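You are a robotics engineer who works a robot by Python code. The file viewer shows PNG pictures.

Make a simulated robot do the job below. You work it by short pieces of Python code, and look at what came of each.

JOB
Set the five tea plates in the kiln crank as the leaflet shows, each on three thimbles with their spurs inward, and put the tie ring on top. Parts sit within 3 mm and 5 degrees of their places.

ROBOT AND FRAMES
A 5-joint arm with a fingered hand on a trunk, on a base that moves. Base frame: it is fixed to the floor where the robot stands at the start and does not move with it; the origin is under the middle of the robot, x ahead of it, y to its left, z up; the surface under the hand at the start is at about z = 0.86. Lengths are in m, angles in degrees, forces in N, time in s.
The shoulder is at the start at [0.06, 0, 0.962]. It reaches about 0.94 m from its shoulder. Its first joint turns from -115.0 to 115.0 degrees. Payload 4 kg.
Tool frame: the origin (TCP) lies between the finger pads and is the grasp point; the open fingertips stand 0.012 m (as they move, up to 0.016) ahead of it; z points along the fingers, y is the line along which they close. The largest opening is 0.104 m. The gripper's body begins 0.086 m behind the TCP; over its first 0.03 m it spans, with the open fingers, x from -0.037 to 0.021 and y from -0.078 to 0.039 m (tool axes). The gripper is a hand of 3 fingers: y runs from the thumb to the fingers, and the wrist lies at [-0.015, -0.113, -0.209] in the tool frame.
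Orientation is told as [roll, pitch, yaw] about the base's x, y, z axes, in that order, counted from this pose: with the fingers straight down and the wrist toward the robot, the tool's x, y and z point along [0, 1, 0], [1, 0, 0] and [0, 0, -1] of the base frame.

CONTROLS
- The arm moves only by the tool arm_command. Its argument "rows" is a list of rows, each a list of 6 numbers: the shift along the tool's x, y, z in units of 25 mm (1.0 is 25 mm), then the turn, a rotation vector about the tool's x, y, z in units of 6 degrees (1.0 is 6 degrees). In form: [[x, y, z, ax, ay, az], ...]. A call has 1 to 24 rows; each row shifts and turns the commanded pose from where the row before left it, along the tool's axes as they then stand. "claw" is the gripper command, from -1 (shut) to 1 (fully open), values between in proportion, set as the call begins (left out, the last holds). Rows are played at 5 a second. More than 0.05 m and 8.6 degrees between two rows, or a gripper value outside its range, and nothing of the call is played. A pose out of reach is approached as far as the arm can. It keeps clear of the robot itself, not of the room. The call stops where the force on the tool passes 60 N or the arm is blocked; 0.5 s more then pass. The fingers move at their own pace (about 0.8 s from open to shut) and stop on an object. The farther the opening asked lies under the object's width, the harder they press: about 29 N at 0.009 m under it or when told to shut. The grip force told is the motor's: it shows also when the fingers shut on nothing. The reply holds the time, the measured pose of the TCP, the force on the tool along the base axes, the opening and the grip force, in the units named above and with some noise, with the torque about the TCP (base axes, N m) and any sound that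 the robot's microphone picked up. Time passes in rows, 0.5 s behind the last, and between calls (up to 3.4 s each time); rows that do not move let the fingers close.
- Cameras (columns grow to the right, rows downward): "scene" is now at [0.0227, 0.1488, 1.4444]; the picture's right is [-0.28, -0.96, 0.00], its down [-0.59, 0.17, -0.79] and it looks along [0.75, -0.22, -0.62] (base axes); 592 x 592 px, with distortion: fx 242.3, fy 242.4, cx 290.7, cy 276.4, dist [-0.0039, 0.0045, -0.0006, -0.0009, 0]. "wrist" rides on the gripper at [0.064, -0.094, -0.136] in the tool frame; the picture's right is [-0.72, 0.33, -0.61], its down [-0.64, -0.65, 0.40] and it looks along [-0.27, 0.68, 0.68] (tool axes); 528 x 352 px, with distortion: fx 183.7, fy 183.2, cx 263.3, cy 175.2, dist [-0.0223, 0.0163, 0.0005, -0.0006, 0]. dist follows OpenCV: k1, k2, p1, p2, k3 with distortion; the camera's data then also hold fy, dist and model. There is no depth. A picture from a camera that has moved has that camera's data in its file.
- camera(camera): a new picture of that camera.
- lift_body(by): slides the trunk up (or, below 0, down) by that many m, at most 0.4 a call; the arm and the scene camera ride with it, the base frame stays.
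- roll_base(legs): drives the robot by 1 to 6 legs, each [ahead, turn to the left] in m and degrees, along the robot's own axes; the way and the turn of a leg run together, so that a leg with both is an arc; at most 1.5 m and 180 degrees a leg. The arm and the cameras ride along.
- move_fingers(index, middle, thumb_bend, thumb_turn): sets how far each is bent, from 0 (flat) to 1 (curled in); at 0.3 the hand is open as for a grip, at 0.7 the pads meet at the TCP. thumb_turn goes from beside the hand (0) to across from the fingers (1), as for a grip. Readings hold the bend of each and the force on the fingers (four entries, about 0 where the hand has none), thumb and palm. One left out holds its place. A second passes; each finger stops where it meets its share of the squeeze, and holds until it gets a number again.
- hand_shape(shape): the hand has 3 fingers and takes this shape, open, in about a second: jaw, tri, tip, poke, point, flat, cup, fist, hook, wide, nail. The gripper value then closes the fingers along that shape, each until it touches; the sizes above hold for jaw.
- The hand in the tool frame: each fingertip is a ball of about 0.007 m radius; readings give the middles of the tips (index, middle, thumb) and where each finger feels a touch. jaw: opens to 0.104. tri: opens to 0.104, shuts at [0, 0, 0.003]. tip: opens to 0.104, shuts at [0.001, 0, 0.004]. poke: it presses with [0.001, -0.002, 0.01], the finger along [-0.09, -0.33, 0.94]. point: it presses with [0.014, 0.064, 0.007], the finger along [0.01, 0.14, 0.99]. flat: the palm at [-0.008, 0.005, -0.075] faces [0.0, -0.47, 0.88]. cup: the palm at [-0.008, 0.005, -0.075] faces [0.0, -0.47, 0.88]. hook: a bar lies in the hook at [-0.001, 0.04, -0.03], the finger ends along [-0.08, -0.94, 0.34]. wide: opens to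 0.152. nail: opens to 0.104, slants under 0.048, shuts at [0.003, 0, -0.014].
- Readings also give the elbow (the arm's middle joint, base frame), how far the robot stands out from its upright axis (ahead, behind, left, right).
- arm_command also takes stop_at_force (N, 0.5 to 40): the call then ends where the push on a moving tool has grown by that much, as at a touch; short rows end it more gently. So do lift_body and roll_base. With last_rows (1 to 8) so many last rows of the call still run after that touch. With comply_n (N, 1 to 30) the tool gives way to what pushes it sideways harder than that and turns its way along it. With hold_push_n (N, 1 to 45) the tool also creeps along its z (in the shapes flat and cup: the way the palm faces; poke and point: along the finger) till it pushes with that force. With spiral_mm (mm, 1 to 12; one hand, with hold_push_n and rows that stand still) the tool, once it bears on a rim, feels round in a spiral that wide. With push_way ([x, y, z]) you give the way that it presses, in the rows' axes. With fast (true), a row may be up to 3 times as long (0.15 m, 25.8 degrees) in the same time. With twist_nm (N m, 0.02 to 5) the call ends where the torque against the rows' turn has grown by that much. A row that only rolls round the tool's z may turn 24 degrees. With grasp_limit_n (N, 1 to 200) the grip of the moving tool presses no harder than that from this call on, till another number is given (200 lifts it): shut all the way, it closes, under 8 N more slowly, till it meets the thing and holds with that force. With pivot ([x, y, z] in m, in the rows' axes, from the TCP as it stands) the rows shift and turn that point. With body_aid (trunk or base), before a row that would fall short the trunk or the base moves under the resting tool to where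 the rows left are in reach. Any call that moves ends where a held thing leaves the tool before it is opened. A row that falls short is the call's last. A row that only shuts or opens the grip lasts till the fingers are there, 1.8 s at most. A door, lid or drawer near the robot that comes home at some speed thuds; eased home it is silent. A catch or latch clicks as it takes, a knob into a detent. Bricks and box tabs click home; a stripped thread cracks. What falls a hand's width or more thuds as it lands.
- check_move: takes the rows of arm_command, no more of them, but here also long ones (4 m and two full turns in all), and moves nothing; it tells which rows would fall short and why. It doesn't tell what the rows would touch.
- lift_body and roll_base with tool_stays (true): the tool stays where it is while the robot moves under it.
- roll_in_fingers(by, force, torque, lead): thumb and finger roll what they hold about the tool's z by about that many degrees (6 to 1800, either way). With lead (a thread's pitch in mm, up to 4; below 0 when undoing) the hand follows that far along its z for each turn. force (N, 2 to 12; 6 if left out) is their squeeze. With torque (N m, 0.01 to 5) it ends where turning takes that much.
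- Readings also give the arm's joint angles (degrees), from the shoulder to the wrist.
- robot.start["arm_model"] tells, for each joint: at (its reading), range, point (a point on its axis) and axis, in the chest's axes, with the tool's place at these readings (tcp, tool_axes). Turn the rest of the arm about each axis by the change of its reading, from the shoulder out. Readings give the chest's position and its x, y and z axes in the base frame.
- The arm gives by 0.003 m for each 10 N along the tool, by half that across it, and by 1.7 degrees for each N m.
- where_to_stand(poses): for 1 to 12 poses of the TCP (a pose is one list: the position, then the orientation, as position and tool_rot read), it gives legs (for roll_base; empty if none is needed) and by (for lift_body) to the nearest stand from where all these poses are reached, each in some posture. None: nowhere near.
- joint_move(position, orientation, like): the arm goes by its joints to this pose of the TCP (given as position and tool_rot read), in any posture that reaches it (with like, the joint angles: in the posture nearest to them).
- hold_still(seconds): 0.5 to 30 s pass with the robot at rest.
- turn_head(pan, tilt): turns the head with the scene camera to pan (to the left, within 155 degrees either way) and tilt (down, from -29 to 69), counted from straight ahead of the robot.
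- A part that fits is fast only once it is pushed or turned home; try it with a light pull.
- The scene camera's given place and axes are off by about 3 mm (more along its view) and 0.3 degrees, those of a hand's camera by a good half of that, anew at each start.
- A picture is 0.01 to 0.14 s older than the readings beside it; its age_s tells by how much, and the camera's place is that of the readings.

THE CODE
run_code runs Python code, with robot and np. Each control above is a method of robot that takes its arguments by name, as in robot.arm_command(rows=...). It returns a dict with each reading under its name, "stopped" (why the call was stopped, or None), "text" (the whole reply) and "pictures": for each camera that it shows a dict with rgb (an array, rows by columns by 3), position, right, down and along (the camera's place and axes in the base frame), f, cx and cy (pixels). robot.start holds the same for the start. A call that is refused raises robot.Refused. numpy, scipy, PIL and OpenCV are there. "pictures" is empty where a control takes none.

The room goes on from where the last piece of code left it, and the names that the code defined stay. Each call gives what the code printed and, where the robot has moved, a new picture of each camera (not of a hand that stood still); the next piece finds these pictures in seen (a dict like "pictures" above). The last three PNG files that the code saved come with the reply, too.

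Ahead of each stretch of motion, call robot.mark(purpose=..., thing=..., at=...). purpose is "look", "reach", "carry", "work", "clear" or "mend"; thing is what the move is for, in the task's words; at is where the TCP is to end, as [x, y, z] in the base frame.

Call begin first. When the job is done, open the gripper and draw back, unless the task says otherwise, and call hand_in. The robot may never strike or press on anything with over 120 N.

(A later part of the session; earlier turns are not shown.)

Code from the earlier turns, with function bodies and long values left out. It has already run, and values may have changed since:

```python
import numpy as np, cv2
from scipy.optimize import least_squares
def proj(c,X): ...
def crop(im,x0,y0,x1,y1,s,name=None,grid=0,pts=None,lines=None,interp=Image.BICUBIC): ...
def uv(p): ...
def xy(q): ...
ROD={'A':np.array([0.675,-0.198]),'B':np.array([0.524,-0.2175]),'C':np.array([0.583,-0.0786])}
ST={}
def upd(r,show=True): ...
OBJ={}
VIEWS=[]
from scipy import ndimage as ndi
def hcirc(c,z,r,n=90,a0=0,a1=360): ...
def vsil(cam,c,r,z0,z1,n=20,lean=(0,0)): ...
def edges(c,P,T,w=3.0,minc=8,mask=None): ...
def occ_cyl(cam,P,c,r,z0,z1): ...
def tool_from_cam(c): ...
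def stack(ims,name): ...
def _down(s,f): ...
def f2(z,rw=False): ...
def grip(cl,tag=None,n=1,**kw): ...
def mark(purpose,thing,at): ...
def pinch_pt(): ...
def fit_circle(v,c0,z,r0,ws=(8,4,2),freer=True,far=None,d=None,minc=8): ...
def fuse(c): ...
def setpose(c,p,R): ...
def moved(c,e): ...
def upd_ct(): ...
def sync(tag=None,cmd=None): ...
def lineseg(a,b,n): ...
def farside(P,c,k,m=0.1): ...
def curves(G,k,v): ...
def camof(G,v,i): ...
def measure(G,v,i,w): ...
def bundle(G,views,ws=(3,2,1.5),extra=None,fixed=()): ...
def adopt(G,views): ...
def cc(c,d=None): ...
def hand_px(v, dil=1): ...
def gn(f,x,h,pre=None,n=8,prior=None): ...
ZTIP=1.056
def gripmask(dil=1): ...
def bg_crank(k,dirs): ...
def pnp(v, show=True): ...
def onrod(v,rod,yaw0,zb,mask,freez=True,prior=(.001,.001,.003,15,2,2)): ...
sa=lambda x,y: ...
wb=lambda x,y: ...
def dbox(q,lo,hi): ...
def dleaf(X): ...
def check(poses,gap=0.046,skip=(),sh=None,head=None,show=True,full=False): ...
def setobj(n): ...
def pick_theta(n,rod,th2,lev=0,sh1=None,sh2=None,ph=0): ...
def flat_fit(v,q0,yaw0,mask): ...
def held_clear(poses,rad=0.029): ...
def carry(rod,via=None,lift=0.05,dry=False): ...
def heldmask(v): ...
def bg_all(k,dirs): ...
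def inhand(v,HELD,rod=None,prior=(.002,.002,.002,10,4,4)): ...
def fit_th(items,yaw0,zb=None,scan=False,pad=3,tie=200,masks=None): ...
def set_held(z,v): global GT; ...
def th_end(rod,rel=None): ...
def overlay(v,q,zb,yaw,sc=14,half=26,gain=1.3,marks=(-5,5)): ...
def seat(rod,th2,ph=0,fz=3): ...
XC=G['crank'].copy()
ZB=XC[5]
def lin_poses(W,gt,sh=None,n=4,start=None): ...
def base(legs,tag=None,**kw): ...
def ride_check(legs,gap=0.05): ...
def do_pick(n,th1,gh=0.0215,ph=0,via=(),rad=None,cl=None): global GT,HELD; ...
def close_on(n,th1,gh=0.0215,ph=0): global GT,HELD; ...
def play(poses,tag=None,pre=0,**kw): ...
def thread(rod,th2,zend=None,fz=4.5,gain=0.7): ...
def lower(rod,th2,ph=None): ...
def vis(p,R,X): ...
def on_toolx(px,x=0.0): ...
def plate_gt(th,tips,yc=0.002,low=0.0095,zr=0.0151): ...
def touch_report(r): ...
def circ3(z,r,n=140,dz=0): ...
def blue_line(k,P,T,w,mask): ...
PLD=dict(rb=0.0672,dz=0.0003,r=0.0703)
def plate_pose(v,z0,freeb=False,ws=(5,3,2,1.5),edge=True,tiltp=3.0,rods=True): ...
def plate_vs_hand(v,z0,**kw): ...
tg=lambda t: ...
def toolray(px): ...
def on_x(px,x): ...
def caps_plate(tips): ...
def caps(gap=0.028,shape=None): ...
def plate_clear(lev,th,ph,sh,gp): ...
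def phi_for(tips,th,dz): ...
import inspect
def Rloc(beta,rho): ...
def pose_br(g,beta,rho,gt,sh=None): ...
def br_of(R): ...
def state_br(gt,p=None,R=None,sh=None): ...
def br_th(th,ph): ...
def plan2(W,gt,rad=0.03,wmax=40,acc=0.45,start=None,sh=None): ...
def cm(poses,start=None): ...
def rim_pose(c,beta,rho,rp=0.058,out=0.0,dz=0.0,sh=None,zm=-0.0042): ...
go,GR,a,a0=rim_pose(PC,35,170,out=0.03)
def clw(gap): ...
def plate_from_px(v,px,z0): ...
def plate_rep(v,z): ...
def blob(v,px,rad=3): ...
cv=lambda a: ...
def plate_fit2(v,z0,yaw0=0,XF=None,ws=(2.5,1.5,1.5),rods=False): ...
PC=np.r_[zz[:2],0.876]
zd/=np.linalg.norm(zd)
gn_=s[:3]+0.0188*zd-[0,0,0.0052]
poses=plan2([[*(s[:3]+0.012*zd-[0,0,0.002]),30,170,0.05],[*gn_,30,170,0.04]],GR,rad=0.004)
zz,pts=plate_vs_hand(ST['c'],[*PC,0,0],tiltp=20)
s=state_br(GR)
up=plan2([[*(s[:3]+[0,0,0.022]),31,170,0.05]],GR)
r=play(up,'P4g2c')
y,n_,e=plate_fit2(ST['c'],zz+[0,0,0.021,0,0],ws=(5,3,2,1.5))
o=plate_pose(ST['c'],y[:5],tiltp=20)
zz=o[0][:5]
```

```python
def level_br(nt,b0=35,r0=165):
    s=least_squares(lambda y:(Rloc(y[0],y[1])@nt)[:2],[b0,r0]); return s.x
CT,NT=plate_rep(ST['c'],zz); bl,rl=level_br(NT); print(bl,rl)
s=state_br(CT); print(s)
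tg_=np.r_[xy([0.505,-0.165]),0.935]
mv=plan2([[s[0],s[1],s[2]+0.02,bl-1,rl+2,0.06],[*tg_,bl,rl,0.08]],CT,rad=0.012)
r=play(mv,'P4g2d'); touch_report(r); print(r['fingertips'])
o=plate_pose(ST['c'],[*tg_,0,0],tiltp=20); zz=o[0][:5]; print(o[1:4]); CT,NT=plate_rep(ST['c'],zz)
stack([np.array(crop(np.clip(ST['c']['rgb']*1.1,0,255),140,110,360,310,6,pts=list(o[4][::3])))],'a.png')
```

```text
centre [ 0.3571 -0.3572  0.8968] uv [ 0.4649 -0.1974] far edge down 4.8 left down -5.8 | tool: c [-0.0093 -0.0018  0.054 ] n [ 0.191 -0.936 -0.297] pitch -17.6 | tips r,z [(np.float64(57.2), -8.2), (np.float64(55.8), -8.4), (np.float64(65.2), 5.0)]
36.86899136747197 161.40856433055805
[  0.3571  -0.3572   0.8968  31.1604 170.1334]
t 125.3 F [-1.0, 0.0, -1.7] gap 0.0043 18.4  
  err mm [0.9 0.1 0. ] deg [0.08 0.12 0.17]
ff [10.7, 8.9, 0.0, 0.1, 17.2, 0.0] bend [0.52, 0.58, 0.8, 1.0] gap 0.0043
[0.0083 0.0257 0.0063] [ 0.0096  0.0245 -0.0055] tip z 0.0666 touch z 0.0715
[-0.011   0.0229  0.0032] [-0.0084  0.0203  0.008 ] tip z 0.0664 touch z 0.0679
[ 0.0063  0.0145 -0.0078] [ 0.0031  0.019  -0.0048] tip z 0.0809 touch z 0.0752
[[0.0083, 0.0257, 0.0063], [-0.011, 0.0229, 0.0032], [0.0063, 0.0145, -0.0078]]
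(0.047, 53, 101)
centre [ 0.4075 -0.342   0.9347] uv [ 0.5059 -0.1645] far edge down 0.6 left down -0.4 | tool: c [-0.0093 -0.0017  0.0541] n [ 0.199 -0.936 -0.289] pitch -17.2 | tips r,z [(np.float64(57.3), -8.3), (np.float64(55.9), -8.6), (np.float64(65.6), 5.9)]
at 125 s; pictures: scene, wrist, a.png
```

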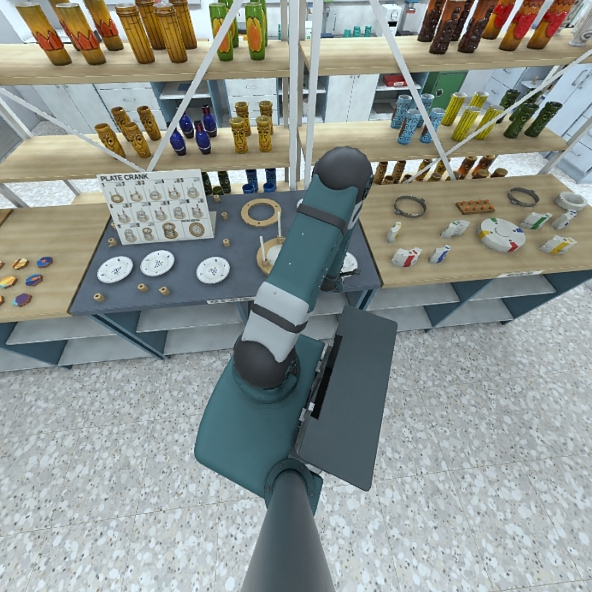

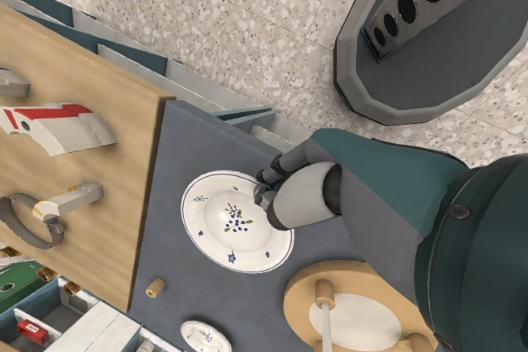

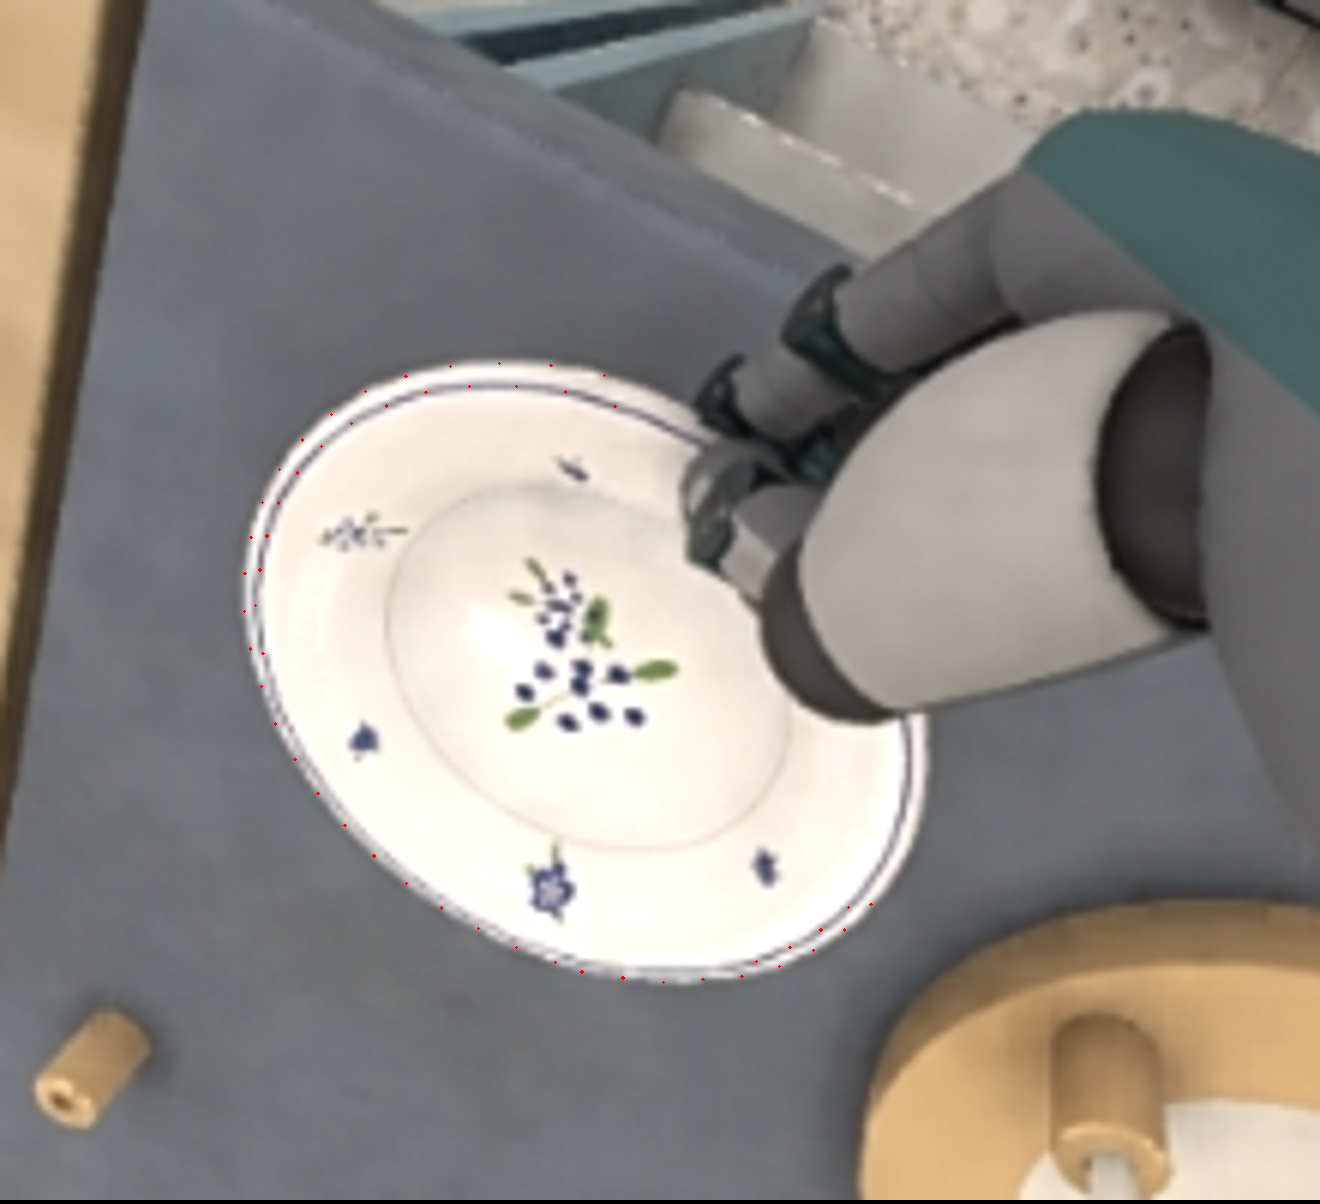

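```python
OBJ.pop('P4',None)
bl,rl=level_br(NT); print(bl,rl)
ST['ptips']=np.array(ST['r']['fingertips'])
def plate_path_clear(poses):
    best=(1,'',0)
    for i,(p,R) in enumerate(poses):
        c=p+R@CT
        for n,q in ROD.items():
            d=np.hypot(*(c[:2]-q)); dz=c[2]-0.016-ZTIP
            best=min(best,(round(max(d-0.0753,dz) if d>0.0753 or dz>0 else -1,4),n,i))
    return best
mv=plan2([[*xy([0.545,-0.15]),1.105,bl,rl,0.13],[*XC[:2],1.105,bl,rl,0.13],[*XC[:2],1.08,bl,rl,0.06]],CT,rad=[0.05,0.02],acc=0.3)
print(plate_path_clear(mv)); check(mv,0.01); rr=cm(mv)
if 'every row' in rr['text']:
    r=play(mv,'P4over'); touch_report(r)
    o=plate_pose(ST['c'],[*XC[:2],1.08,0,0],tiltp=20,rods=False); zz=o[0][:5]; print(o[1:4]); CT,NT=plate_rep(ST['c'],zz)
    stack([np.array(crop(np.clip(ST['c']['rgb']*1.1,0,255),130,90,380,310,6,pts=list(o[4][::3])))],'a.png')
```

```text
37.3818510574513 160.84514256201052
(np.float64(0.0113), 'A', 18)
19 rows; joint margins [14. 32.  8. 79. 11.] | clear: rodB 38(ftip@14) table 64(ftip@0) rodC 71(ftip@18) rodA 128(ftip@18) crank 152(ftip@0)
every row is in reach
fingertips at the last pose, as now bent (base frame): [[0.535, -0.172, 1.071], [0.538, -0.153, 1.071], [0.525, -0.164, 1.085]]
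t 129.3 F [-0.8, 0.2, -2.1] gap 0.0043 17.9  
  err mm [-1.  -0.6 -0.8] deg [-0.05  0.04 -0.01]
ff [10.6, 8.3, 0.1, 0.0, 16.7, 0.0] bend [0.52, 0.58, 0.8, 1.0] gap 0.0043
[0.0083 0.0257 0.0063] [ 0.0095  0.0257 -0.0052] tip z 0.2108 touch z 0.2143
[-0.0114  0.0218  0.0045] [-0.008   0.0184  0.0083] tip z 0.211 touch z 0.2137
[ 0.0063  0.0145 -0.0078] [ 0.0031  0.0192 -0.0059] tip z 0.2249 touch z 0.2193
(0.095, 78, 70)
centre [ 0.5921 -0.1699  1.0779] uv [0.6127 0.0643] far edge down 1.1 left down -2.3 | tool: c [-0.0084 -0.0007  0.0561] n [ 0.241 -0.932 -0.271] pitch -16.2 | tips r,z [(np.float64(58.4), -7.1), (np.float64(55.9), -7.7), (np.float64(67.0), 6.7)]
at 129 s; pictures: scene, wrist, a.png
```

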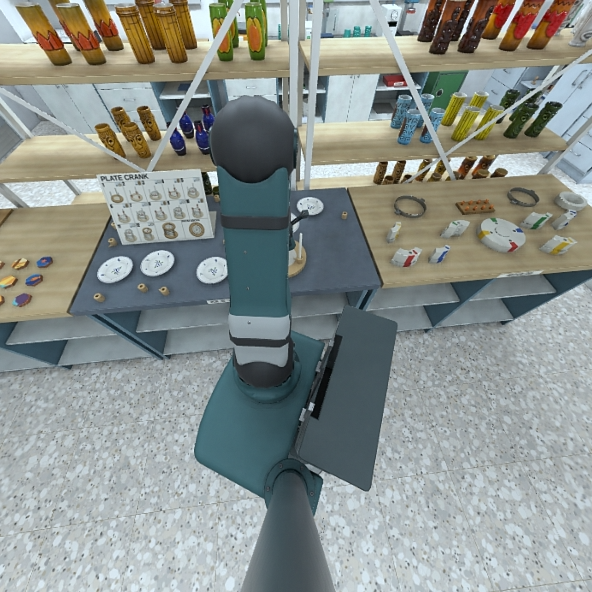

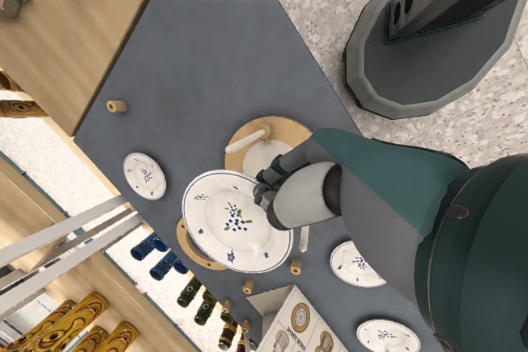

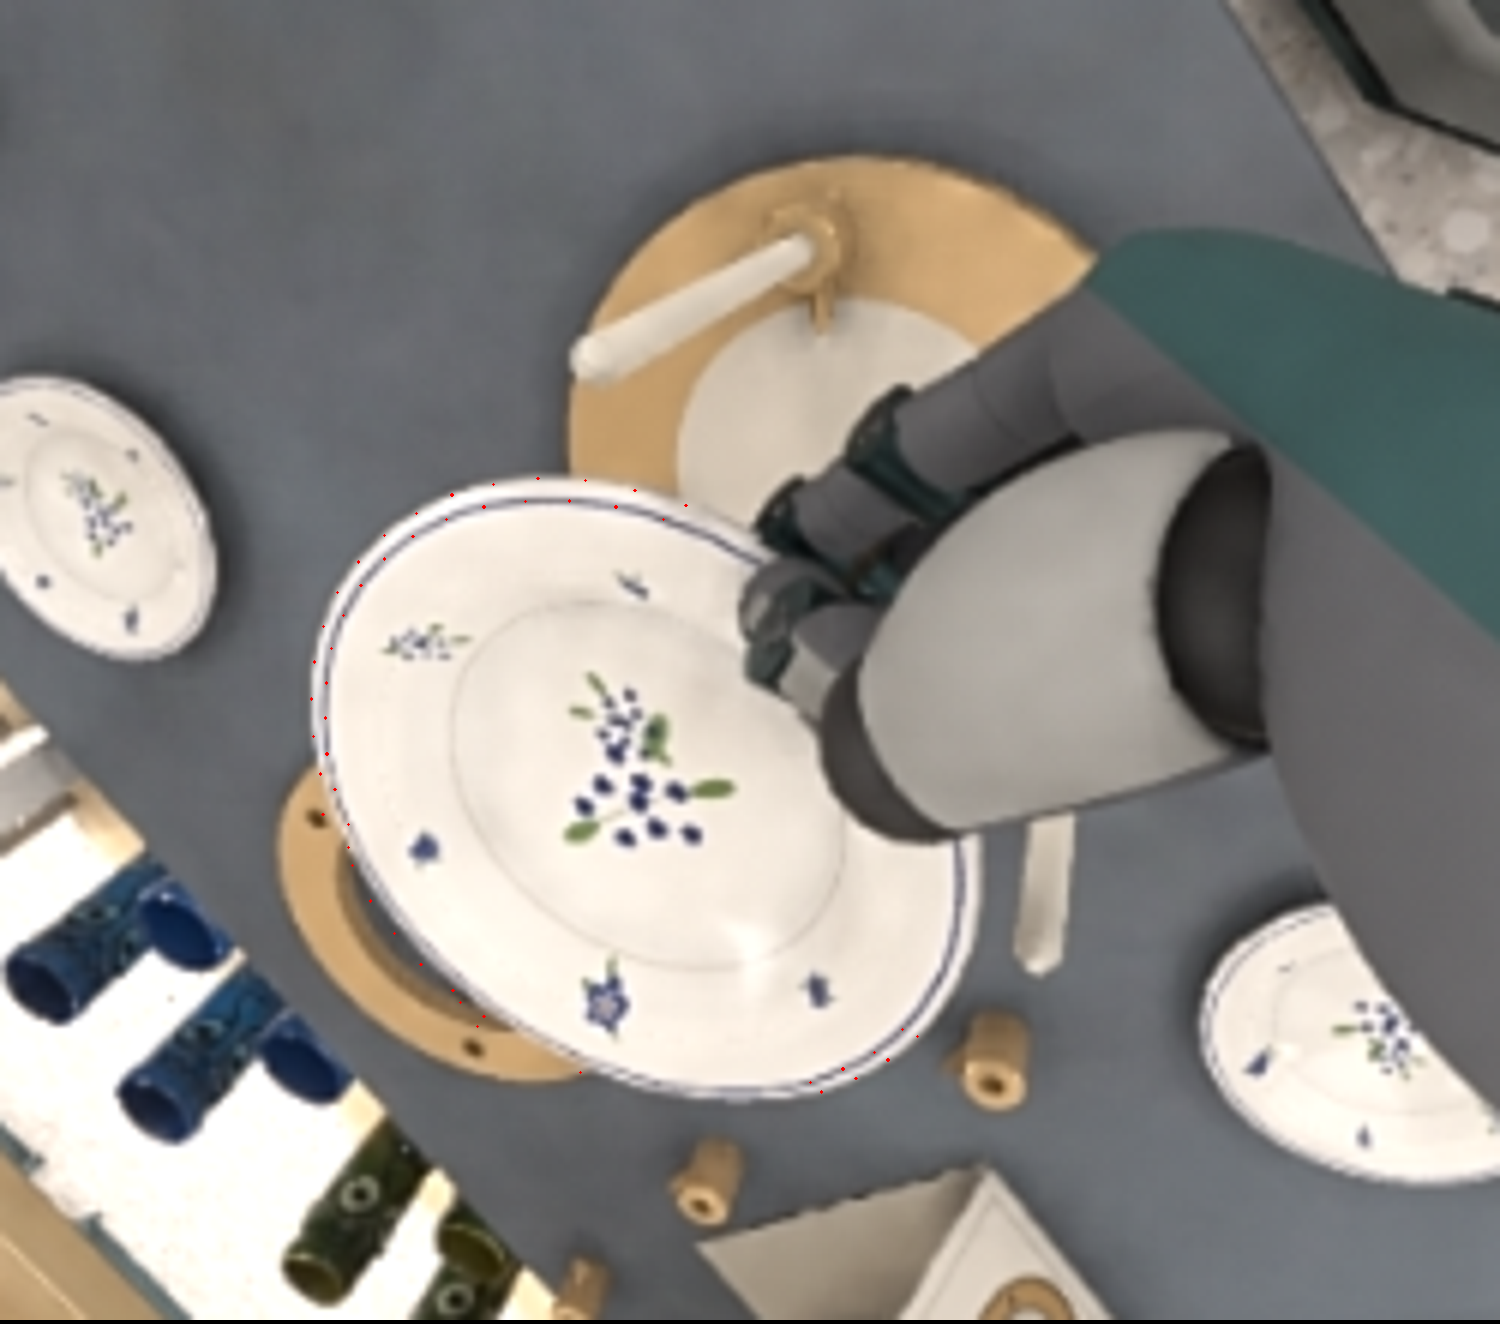

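```python
import cv2
def polymask(poly,dil=2):
    m=np.zeros((352,528),np.uint8); cv2.fillPoly(m,[np.round(np.array(poly)).astype(np.int32)],1); return ndi.binary_dilation(m>0,iterations=dil)
MG2=polymask([(253,187),(255,174),(270,160),(279,153),(310,138),(320,127),(340,128),(400,143),(470,160),(528,150),(528,352),(450,352),(415,290),(412,258),(380,240),(341,216),(287,232),(272,227),(266,211),(253,203)])
def ridge(k,P,T_,w,mask,minc):
    U=proj(k,P); U2=proj(k,P+1e-4*T_); t=U2-U; t/=np.linalg.norm(t,axis=1)[:,None]; n=np.c_[-t[:,1],t[:,0]]
    s=np.arange(-w-1.5,w+1.51,0.25); g=k['rgb'][...,0].astype(float); S=0
    for a in (-1,0,1):
        Q=U[:,None]+s[None,:,None]*n[:,None]+a*t[:,None]; S=S+ndi.map_coordinates(g,[Q[...,1],Q[...,0]],order=3,mode='nearest')/3
    C=np.minimum(S[:,:-12],S[:,12:])-S[:,6:-6]; D=(S[:,:-12]+S[:,12:])/2-S[:,6:-6]; i=np.clip(np.where(C>minc*0.5,D,-99).argmax(1),1,C.shape[1]-2); j=np.arange(len(U))
    a,b_,c=D[j,i-1],D[j,i],D[j,i+1]; d=np.clip(0.5*(a-c)/np.where(np.abs(a-2*b_+c)>1e-6,a-2*b_+c,-1),-1,1); e=U+(s[6:-6][i]+0.25*d)[:,None]*n
    xi=np.clip(e[:,0].round().astype(int),0,527); yi=np.clip(e[:,1].round().astype(int),0,351)
    ok=(C[j,i]>minc)&~mask[yi,xi]&(e[:,0]>3)&(e[:,0]<524)&(e[:,1]>3)&(e[:,1]<348)&(np.minimum(S[j,i],S[j,i+12])>110); return e,n,ok
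def plate_fit3(v,z0,mask=None,ws=(4,2.5,1.5,1.0),rods=False,fix=None):
    k=cc(v); y=np.array(z0[:5],float); y0=y.copy(); hm=MG2 if mask is None else mask
    for w in ws:
        P,T_=circ3(y,PLD['rb']); e1,n1,ok1=ridge(k,P,T_,w,hm,10); P2,T2=circ3(y,0.0429,n=90,dz=-0.0092); e2,n2,ok2=ridge(k,P2,T2,min(w,2),hm,3); ok2&=w<3
        if rods:
            for q in ROD.values(): ok1&=~occ_cyl(k,P,q,0.008,0.87,1.06); ok2&=~occ_cyl(k,P2,q,0.008,0.87,1.06)
        def f(y): return np.r_[((proj(k,circ3(y,PLD['rb'])[0])-e1)*n1).sum(1)[ok1],0.7*((proj(k,circ3(y,0.0429,n=90,dz=-0.0092)[0])-e2)*n2).sum(1)[ok2],(y[3:]-y0[3:])*0.01]
        s=least_squares(f,y,x_scale=[.001]*3+[1,1],loss='cauchy',f_scale=0.25*w); y=s.x
    return y,(int(ok1.sum()),int(ok2.sum()),np.median(np.abs(s.fun)).round(3)),np.vstack([e1[ok1],e2[ok2]])
def held_guess(v,ct,nt):
    p,R=tool_from_cam(v); n=R@nt; ax=np.cross([0,0,1],n); return np.r_[p+R@ct,np.degrees(ax[:2])]
def discmask(k,z,r=0.0725):
    return polymask(cv2.convexHull(np.vstack([proj(k,circ3(z,r,dz=d)[0]) for d in (0.001,-0.005)]+[proj(k,circ3(z,0.043,dz=-0.017)[0])]).astype(np.float32))[:,0],1)
def crank_off(v,mask,ntop,plates=(),ws=(3,2,1.5),zprior=0.001):
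    """offset of the crank as seen in view v (add to nominal). ntop: dict rod->z of stack top"""
    k=cc(v); d=np.zeros(3); cam=np.array(k['position'])
    def cur(d):
        C=[]
        for n,q in ROD.items():
            if ZTIP-0.012>ntop[n]+0.006:
                P,T_=vsil(cam,q+d[:2],0.005,ntop[n]+0.006+d[2],ZTIP-0.012+d[2],n=24); C.append((n,P,T_))
        P,T_=hcirc(XC[:2]+d[:2],ZB+d[2],0.1093,120); far=((P[:,:2]-XC[:2])@(cam[:2]-XC[:2])-0.1093**2)<-0.002; C.append(('base',P[far],T_[far]))
        P,T_=hcirc(XC[:2]+d[:2],ZB+d[2],0.066,90); C.append(('disc',P,T_)); return C
    for w in ws:
        M=[]; d0=d.copy()
        for n,P,T_ in cur(d):
            e,nn,ok=edges(k,P,T_,w,8,mask)
            for m_,q in ROD.items():
                if m_!=n: ok&=~occ_cyl(k,P,q,0.008,0.87,1.06)&~occ_cyl(k,P,q,0.016,0.87,ntop[m_]+0.002)
            for zp in plates:
                t=(zp-cam[2])/(P[:,2]-cam[2]); Q=cam+(P-cam)*t[:,None]; ok&=~((t<1)&(t>0)&(np.hypot(*(Q[:,:2]-XC[:2]).T)<0.076))
            M.append((n,P,e,nn,ok))
        f=lambda d:np.concatenate([((proj(k,P+d-d0)-e)*nn).sum(1)[ok] for n,P,e,nn,ok in M]+[[d[2]/zprior*0.5]])
        s=least_squares(f,d,x_scale=.001,loss='cauchy',f_scale=0.4); d=s.x
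    print('crank off mm',(d*1000).round(2),{n:int(ok.sum()) for n,P,e,nn,ok in M},'med',np.median(np.abs(s.fun)).round(2)); return d,np.vstack([e[ok] for n,P,e,nn,ok in M])
v=ST['c']; vp=VIEWS[-2]
y,q_,pts=plate_fit3(vp,[*tg_,0,0]); print(q_); CT,NT=plate_rep(vp,y)
y,q_,pts=plate_fit3(v,held_guess(v,CT,NT)); print(q_); CT,NT=plate_rep(v,y); zz=y
TOP={k_:ZB+0.03 for k_ in 'ABC'}
d,pc=crank_off(v,MG2|discmask(cc(v),y),TOP); print('plate - crank (uv mm)',uv(y[:2]-XC[:2]-d[:2])*1000)
stack([np.array(crop(np.clip(v['rgb']*1.1,0,255),160,100,340,290,7,pts=list(pts[::2])+list(pc)))],'a.png')
```

```text
(75, 72, np.float64(0.046))
centre [ 0.4075 -0.3421  0.9347] uv [ 0.506  -0.1645] far edge down 0.9 left down -0.4 | tool: c [-0.0093 -0.0016  0.0542] n [ 0.199 -0.938 -0.284] pitch -16.8 | tips r,z [(np.float64(57.2), -8.6), (np.float64(55.9), -8.9), (np.float64(65.7), 5.5)]
(80, 69, np.float64(0.049))
centre [ 0.5913 -0.1695  1.0782] uv [0.6117 0.0644] far edge down 1.7 left down -1.6 | tool: c [-0.0085 -0.0008  0.0551] n [ 0.229 -0.937 -0.262] pitch -15.6 | tips r,z [(np.float64(57.5), -8.2), (np.float64(54.8), -8.6), (np.float64(66.2), 5.6)]
Traceback (most recent call last):
  File "code107", line 54, in <module>
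    d,pc=crank_off(v,MG2|discmask(cc(v),y),TOP); print('plate - crank (uv mm)',uv(y[:2]-XC[:2]-d[:2])*1000)
         ~~~~~~~~~^^^^^^^^^^^^^^^^^^^^^^^^^^^^^
  File "code107", line 40, in crank_off
    for n,P,T_ in cur(d):
                  ~~~^^^
  File "code107", line 35, in cur
    P,T_=vsil(cam,q+d[:2],0.005,ntop[n]+0.006+d[2],ZTIP-0.012+d[2],n=24); C.append((n,P,T_))
         ~~~~^^^^^^^^^^^^^^^^^^^^^^^^^^^^^^^^^^^^^^^^^^^^^^^^^^^^^^^^^^^
IndexError: only integers, slices (`:`), ellipsis (`...`), numpy.newaxis (`None`) and integer or boolean arrays are valid indices
at 129 s; pictures: none, as the robot has not moved
```

```python
_src=inspect.getsource(crank_off).replace("vsil(cam,q+d[:2]","vsil(k,q+d[:2]")
exec(_src)
d,pc=crank_off(v,MG2|discmask(cc(v),y),TOP); print('plate - crank (uv mm)',uv(y[:2]-XC[:2]-d[:2])*1000)
stack([np.array(crop(np.clip(v['rgb']*1.1,0,255),160,100,340,290,7,pts=list(pts[::2])+list(pc)))],'a.png')
```

```text
crank off mm [ 0.5  -0.12  1.26] {'A': 0, 'B': 48, 'C': 12, 'base': 14, 'disc': 29} med 0.06
plate - crank (uv mm) [-0.3853 -1.9644]
at 129 s; pictures: a.png
```

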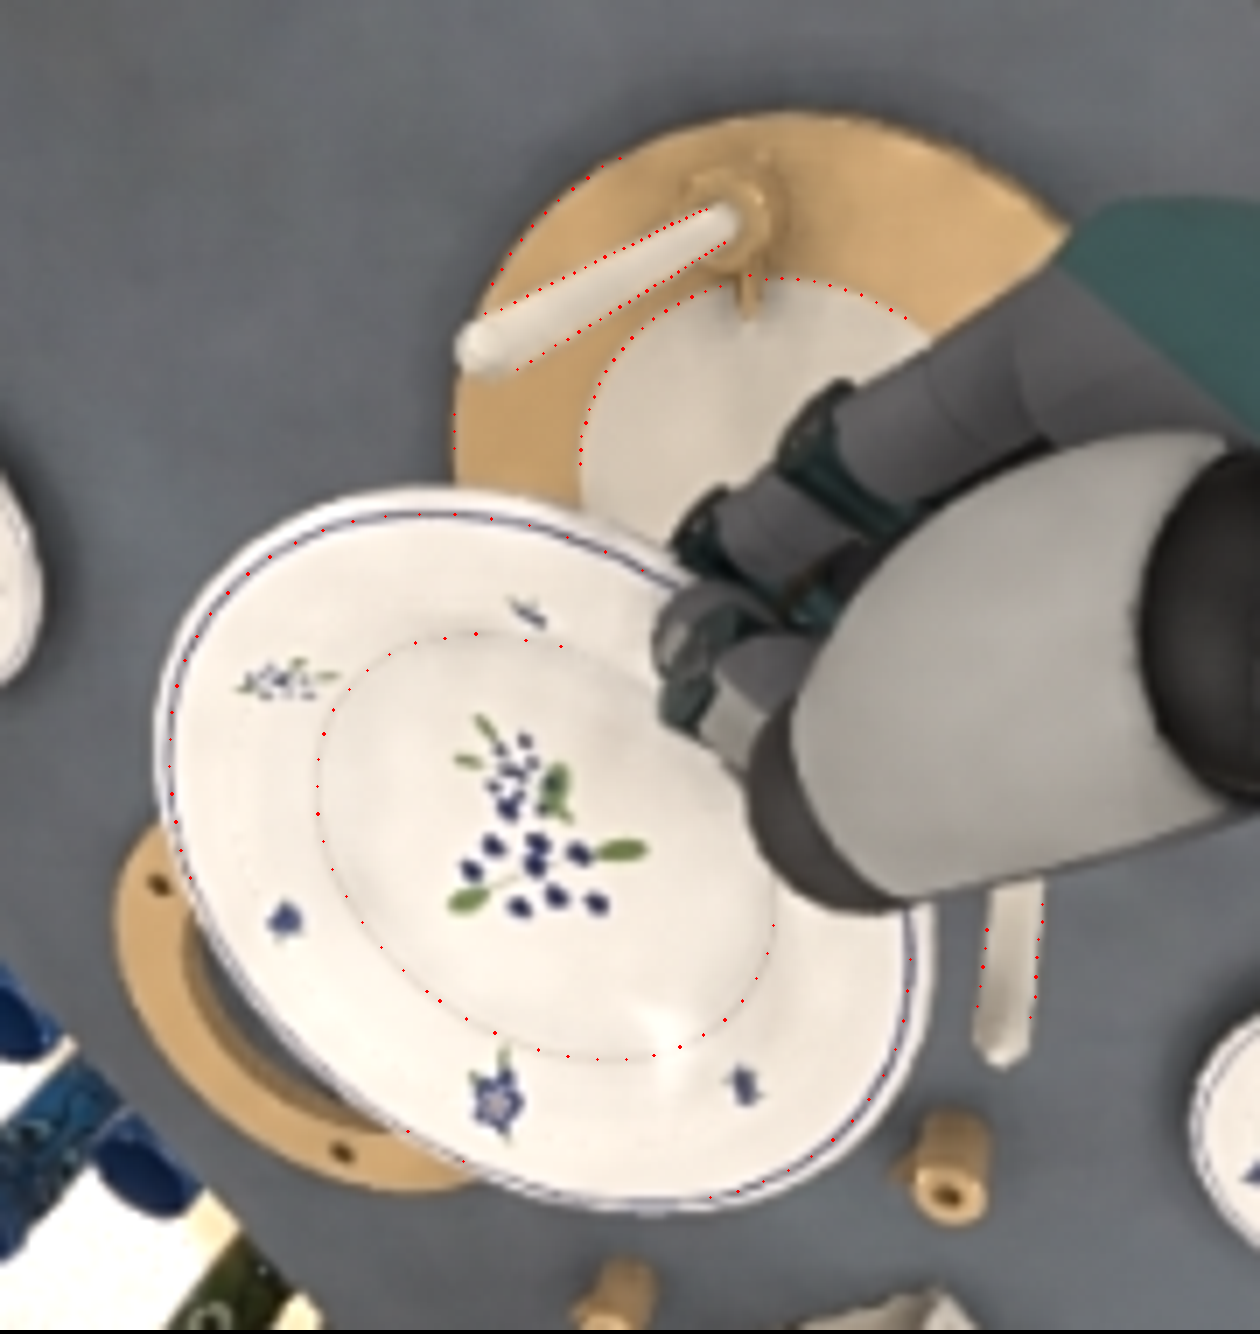

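```python
bl,rl=level_br(NT); print(bl,rl)
cx=XC[:2]+d[:2]
mv=plan2([[*cx,1.06,bl,rl,0.06],[*cx,0.95,bl,rl,0.11],[*cx,0.924,bl,rl,0.05]],CT,rad=0.008,acc=0.3)
check(mv,0.01,skip=('crank',))
r=play(mv,'P4low'); touch_report(r); v=ST['c']
def look_plate(v,TOP,plates=(),name='a.png',mask=None):
    global CT,NT
    y,q_,pts=plate_fit3(v,held_guess(v,CT,NT),rods=True,mask=mask); print(q_); CT,NT=plate_rep(v,y)
    d,pc=crank_off(v,(MG2 if mask is None else mask)|discmask(cc(v),y),TOP,plates); print('plate - crank (uv mm)',uv(y[:2]-XC[:2]-d[:2])*1000,'z above base',round((y[2]-ZB-d[2])*1000,1))
    stack([np.array(crop(np.clip(v['rgb']*1.1,0,255),130,90,340,310,6,pts=list(pts[::2])+list(pc)))],name); return y,d
zz,d=look_plate(v,TOP)
```

```text
39.34764757076967 158.80155757502988
11 rows; joint margins [41. 38.  9. 75. 12.] | clear: sB 27(ftip@10) rodB 36(ftip@1) table 44(palm@10) sC 61(ftip@10) rodC 70(ftip@2)
t 131.8 F [-0.5, 0.1, -1.0] gap 0.0043 17.7  
  err mm [-0.9  1.   1.2] deg [ 0.21 -0.26 -0.22]
ff [10.5, 8.4, 0.1, 0.0, 16.6, 0.0] bend [0.52, 0.58, 0.8, 1.0] gap 0.0043
[0.0083 0.0257 0.0063] [ 0.0089  0.0251 -0.0043] tip z 0.0567 touch z 0.0601
[-0.0114  0.0218  0.0045] [-0.008   0.0196  0.0084] tip z 0.0564 touch z 0.0582
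[ 0.0063  0.0145 -0.0078] [ 0.0034  0.0186 -0.005 ] tip z 0.0704 touch z 0.0652
(70, 73, np.float64(0.047))
centre [ 0.5916 -0.1674  0.9251] uv [0.6113 0.0664] far edge down 0.4 left down -1.0 | tool: c [-0.0081 -0.0005  0.0554] n [ 0.242 -0.937 -0.252] pitch -15.1 | tips r,z [(np.float64(57.4), -8.1), (np.float64(55.0), -8.8), (np.float64(66.3), 5.4)]
crank off mm [-0.    0.25  0.37] {'A': 44, 'B': 47, 'C': 31, 'base': 26, 'disc': 7} med 0.1
plate - crank (uv mm) [-0.256 -0.131] z above base 42.8
at 132 s; pictures: scene, wrist, a.png
```

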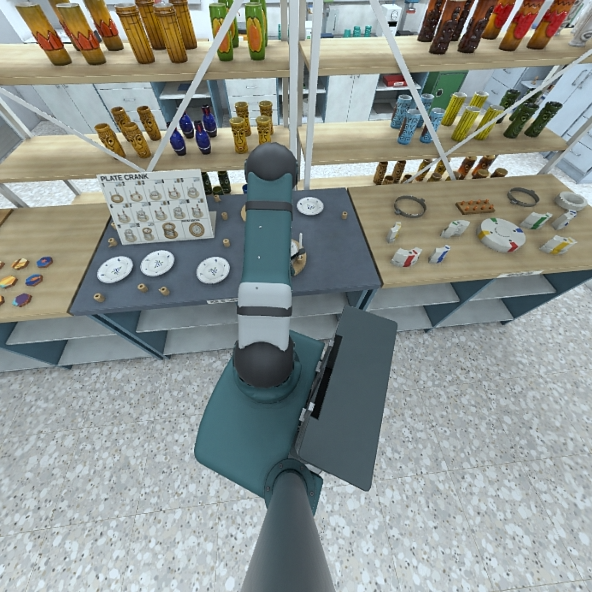

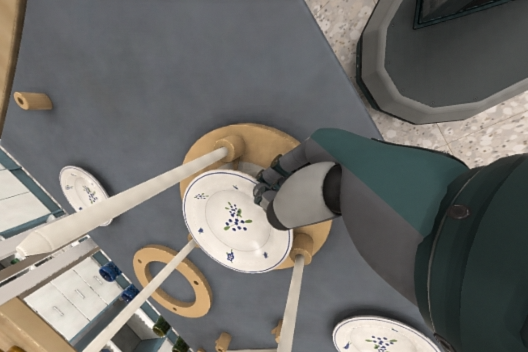

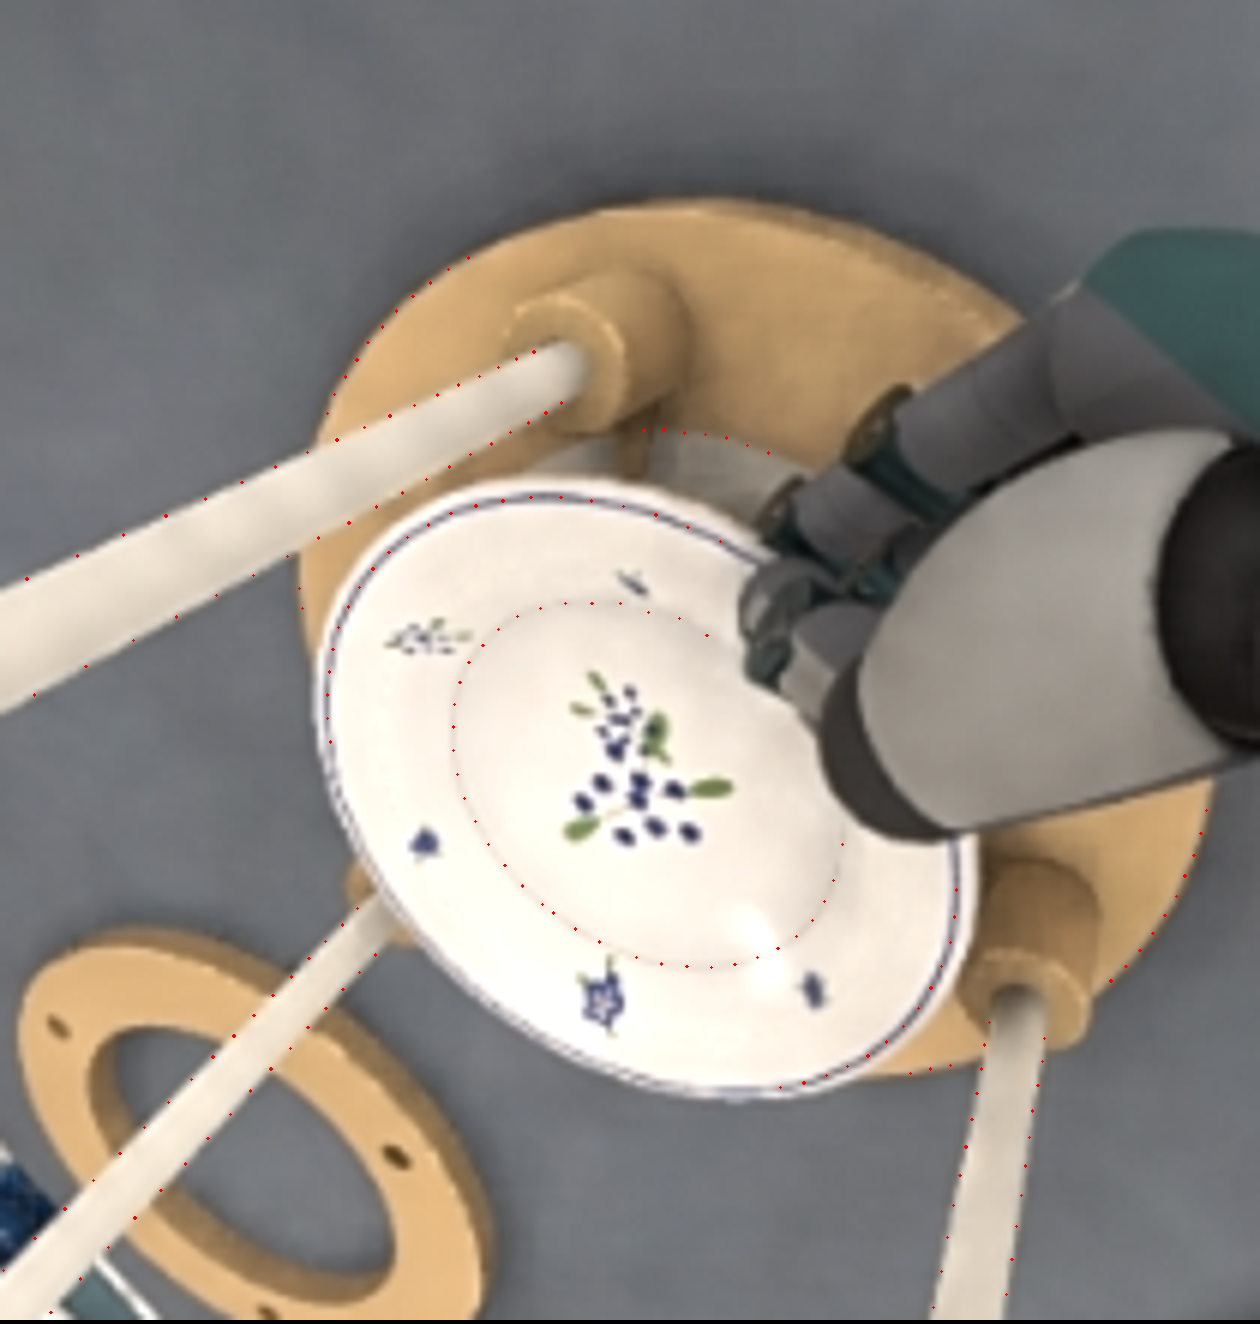

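```python
GP=np.array([-0.001,0.021,-0.001])
s=state_br(GP); print(s, 'gp rel plate z',(s[2]-zz[2])*1000)
zs=s[2]-(zz[2]-ZB-d[2]-0.0212)
corr=XC[:2]+d[:2]-zz[:2]
mv=plan2([[*(s[:2]+corr),s[2]-0.009,s[3]-1.5,s[4],0.02],[*(s[:2]+corr),zs,32.5,160.5,0.012]],GP,rad=0.004)
r=play(mv,'P4seat',stop_at_force=4); touch_report(r); print(r['fingertips'],state_br(GP))
p_,R_=tool_from_cam(ST['c']); CT=R_.T@(np.r_[XC[:2],ZB+0.0215]-p_); NT=R_.T@np.array([0,0,1.])
zz,d=look_plate(ST['c'],TOP)
```

```text
[  0.5314  -0.1605   0.9211  39.4668 159.2098] gp rel plate z -3.970332130312393
t 133.6 F [1.1, 1.3, 4.3] gap 0.0045 15.8 STOP stopped in row 6: the force on the tool changed by as much as was aske 
  err mm [-0.1  0.6  9.1] deg [-2.33 -2.48  0.98]
ff [11.8, 8.8, 0.0, 0.1, 12.5, 0.1] bend [0.52, 0.56, 0.82, 1.0] gap 0.0045
[0.0083 0.0257 0.0063] [ 0.0091  0.0249 -0.0048] tip z 0.0434 touch z 0.0478
[-0.0111  0.0251  0.0051] [-0.0131  0.0565 -0.0312] tip z 0.0403 touch z 0.0224
[ 0.0064  0.016  -0.0091] [ 0.0061  0.0213 -0.0081] tip z 0.0569 touch z 0.0516
[[0.0083, 0.0257, 0.0063], [-0.0111, 0.0251, 0.0051], [0.0064, 0.016, -0.0091]] [  0.5324  -0.1607   0.9083  35.8205 159.2411]
(85, 71, np.float64(0.056))
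centre [ 0.5923 -0.1679  0.906 ] uv [0.612  0.0662] far edge down 3.9 left down 4.3 | tool: c [-0.0085  0.0023  0.0559] n [ 0.138 -0.958 -0.252] pitch -14.7 | tips r,z [(np.float64(56.8), -7.6), (np.float64(54.9), -9.5), (np.float64(67.9), 5.3)]
crank off mm [ 0.22  0.89 -0.36] {'A': 37, 'B': 44, 'C': 27, 'base': 62, 'disc': 6} med 0.08
plate - crank (uv mm) [ 0.57   -0.9901] z above base 24.4
at 134 s; pictures: scene, wrist, a.png
```

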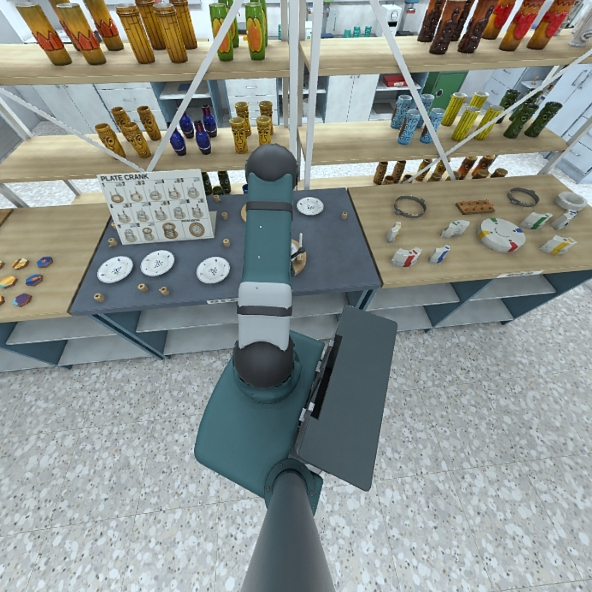

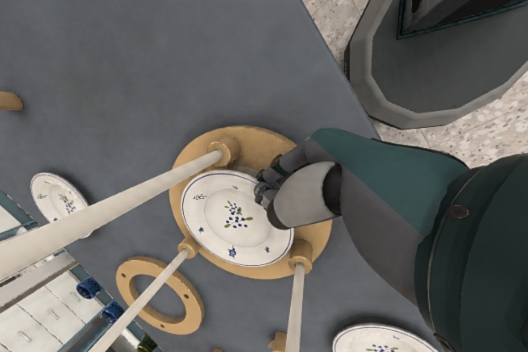

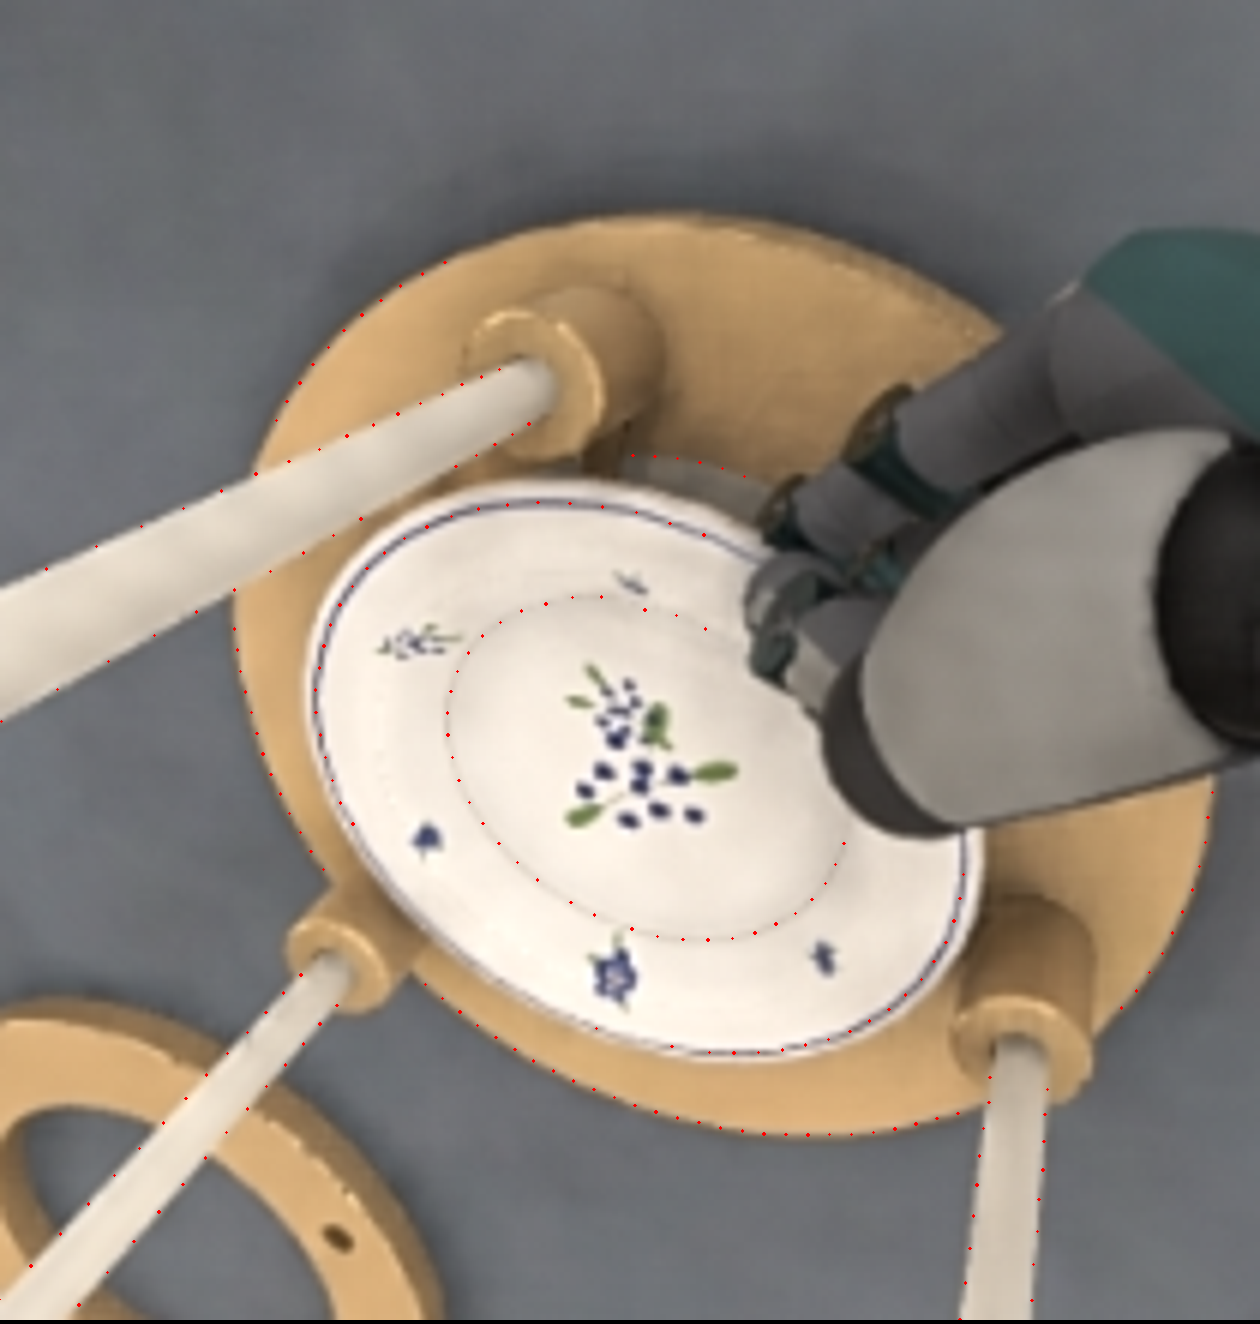

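```python
r=robot.move_fingers(thumb_bend=0.6,index=0.553,middle=0.563); upd(r); sync('P4rel'); touch_report(r); print(r['fingertips'],r.get('mean force'))
MG3=polymask([(246,200),(250,185),(255,174),(270,160),(279,153),(310,138),(320,127),(340,128),(400,143),(470,160),(528,150),(528,352),(450,352),(415,290),(412,258),(380,240),(341,216),(290,252),(272,250),(250,248),(232,240),(232,220)])
zz,d=look_plate(ST['c'],TOP,mask=MG3)
```

```text
t 134.9 stop None p [0.5405, -0.1598, 0.9271] [32.5, 67.4, -163.2] F [-0.2, 0.8, 3.8] [0.12, 0.2, -0.05] gap 0.0283 2.6
ff [0.5, 3.8, 0.1, 0.1, 0.0, 0.0] bend [0.57, 0.57, 0.61, 1.0] gap 0.0283
[0.0071 0.0241 0.0036] [0.0069 0.0186 0.0033] tip z 0.0456 touch z 0.0507
[-0.01    0.0234  0.0034] [-0.0123  0.0574 -0.0299] tip z 0.0428 touch z 0.0217
[ 0.0002 -0.0186  0.0035] -
[[0.0071, 0.0241, 0.0036], [-0.01, 0.0234, 0.0034], [0.0002, -0.0186, 0.0035]] [0.02, 0.1, 3.43]
(66, 45, np.float64(0.062))
centre [ 0.598  -0.1663  0.9046] uv [0.6167 0.0698] far edge down 4.1 left down 6.0 | tool: c [-0.0119  0.001   0.0609] n [ 0.109 -0.961 -0.253] pitch -14.7 | tips r,z [(np.float64(64.4), -5.6), (np.float64(61.4), -6.8), (np.float64(51.2), 34.7)]
crank off mm [ 0.14  0.96 -1.4 ] {'A': 37, 'B': 48, 'C': 27, 'base': 59, 'disc': 7} med 0.14
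plate - crank (uv mm) [5.3556 2.5551] z above base 24.1
at 136 s; pictures: scene, wrist, a.png
```

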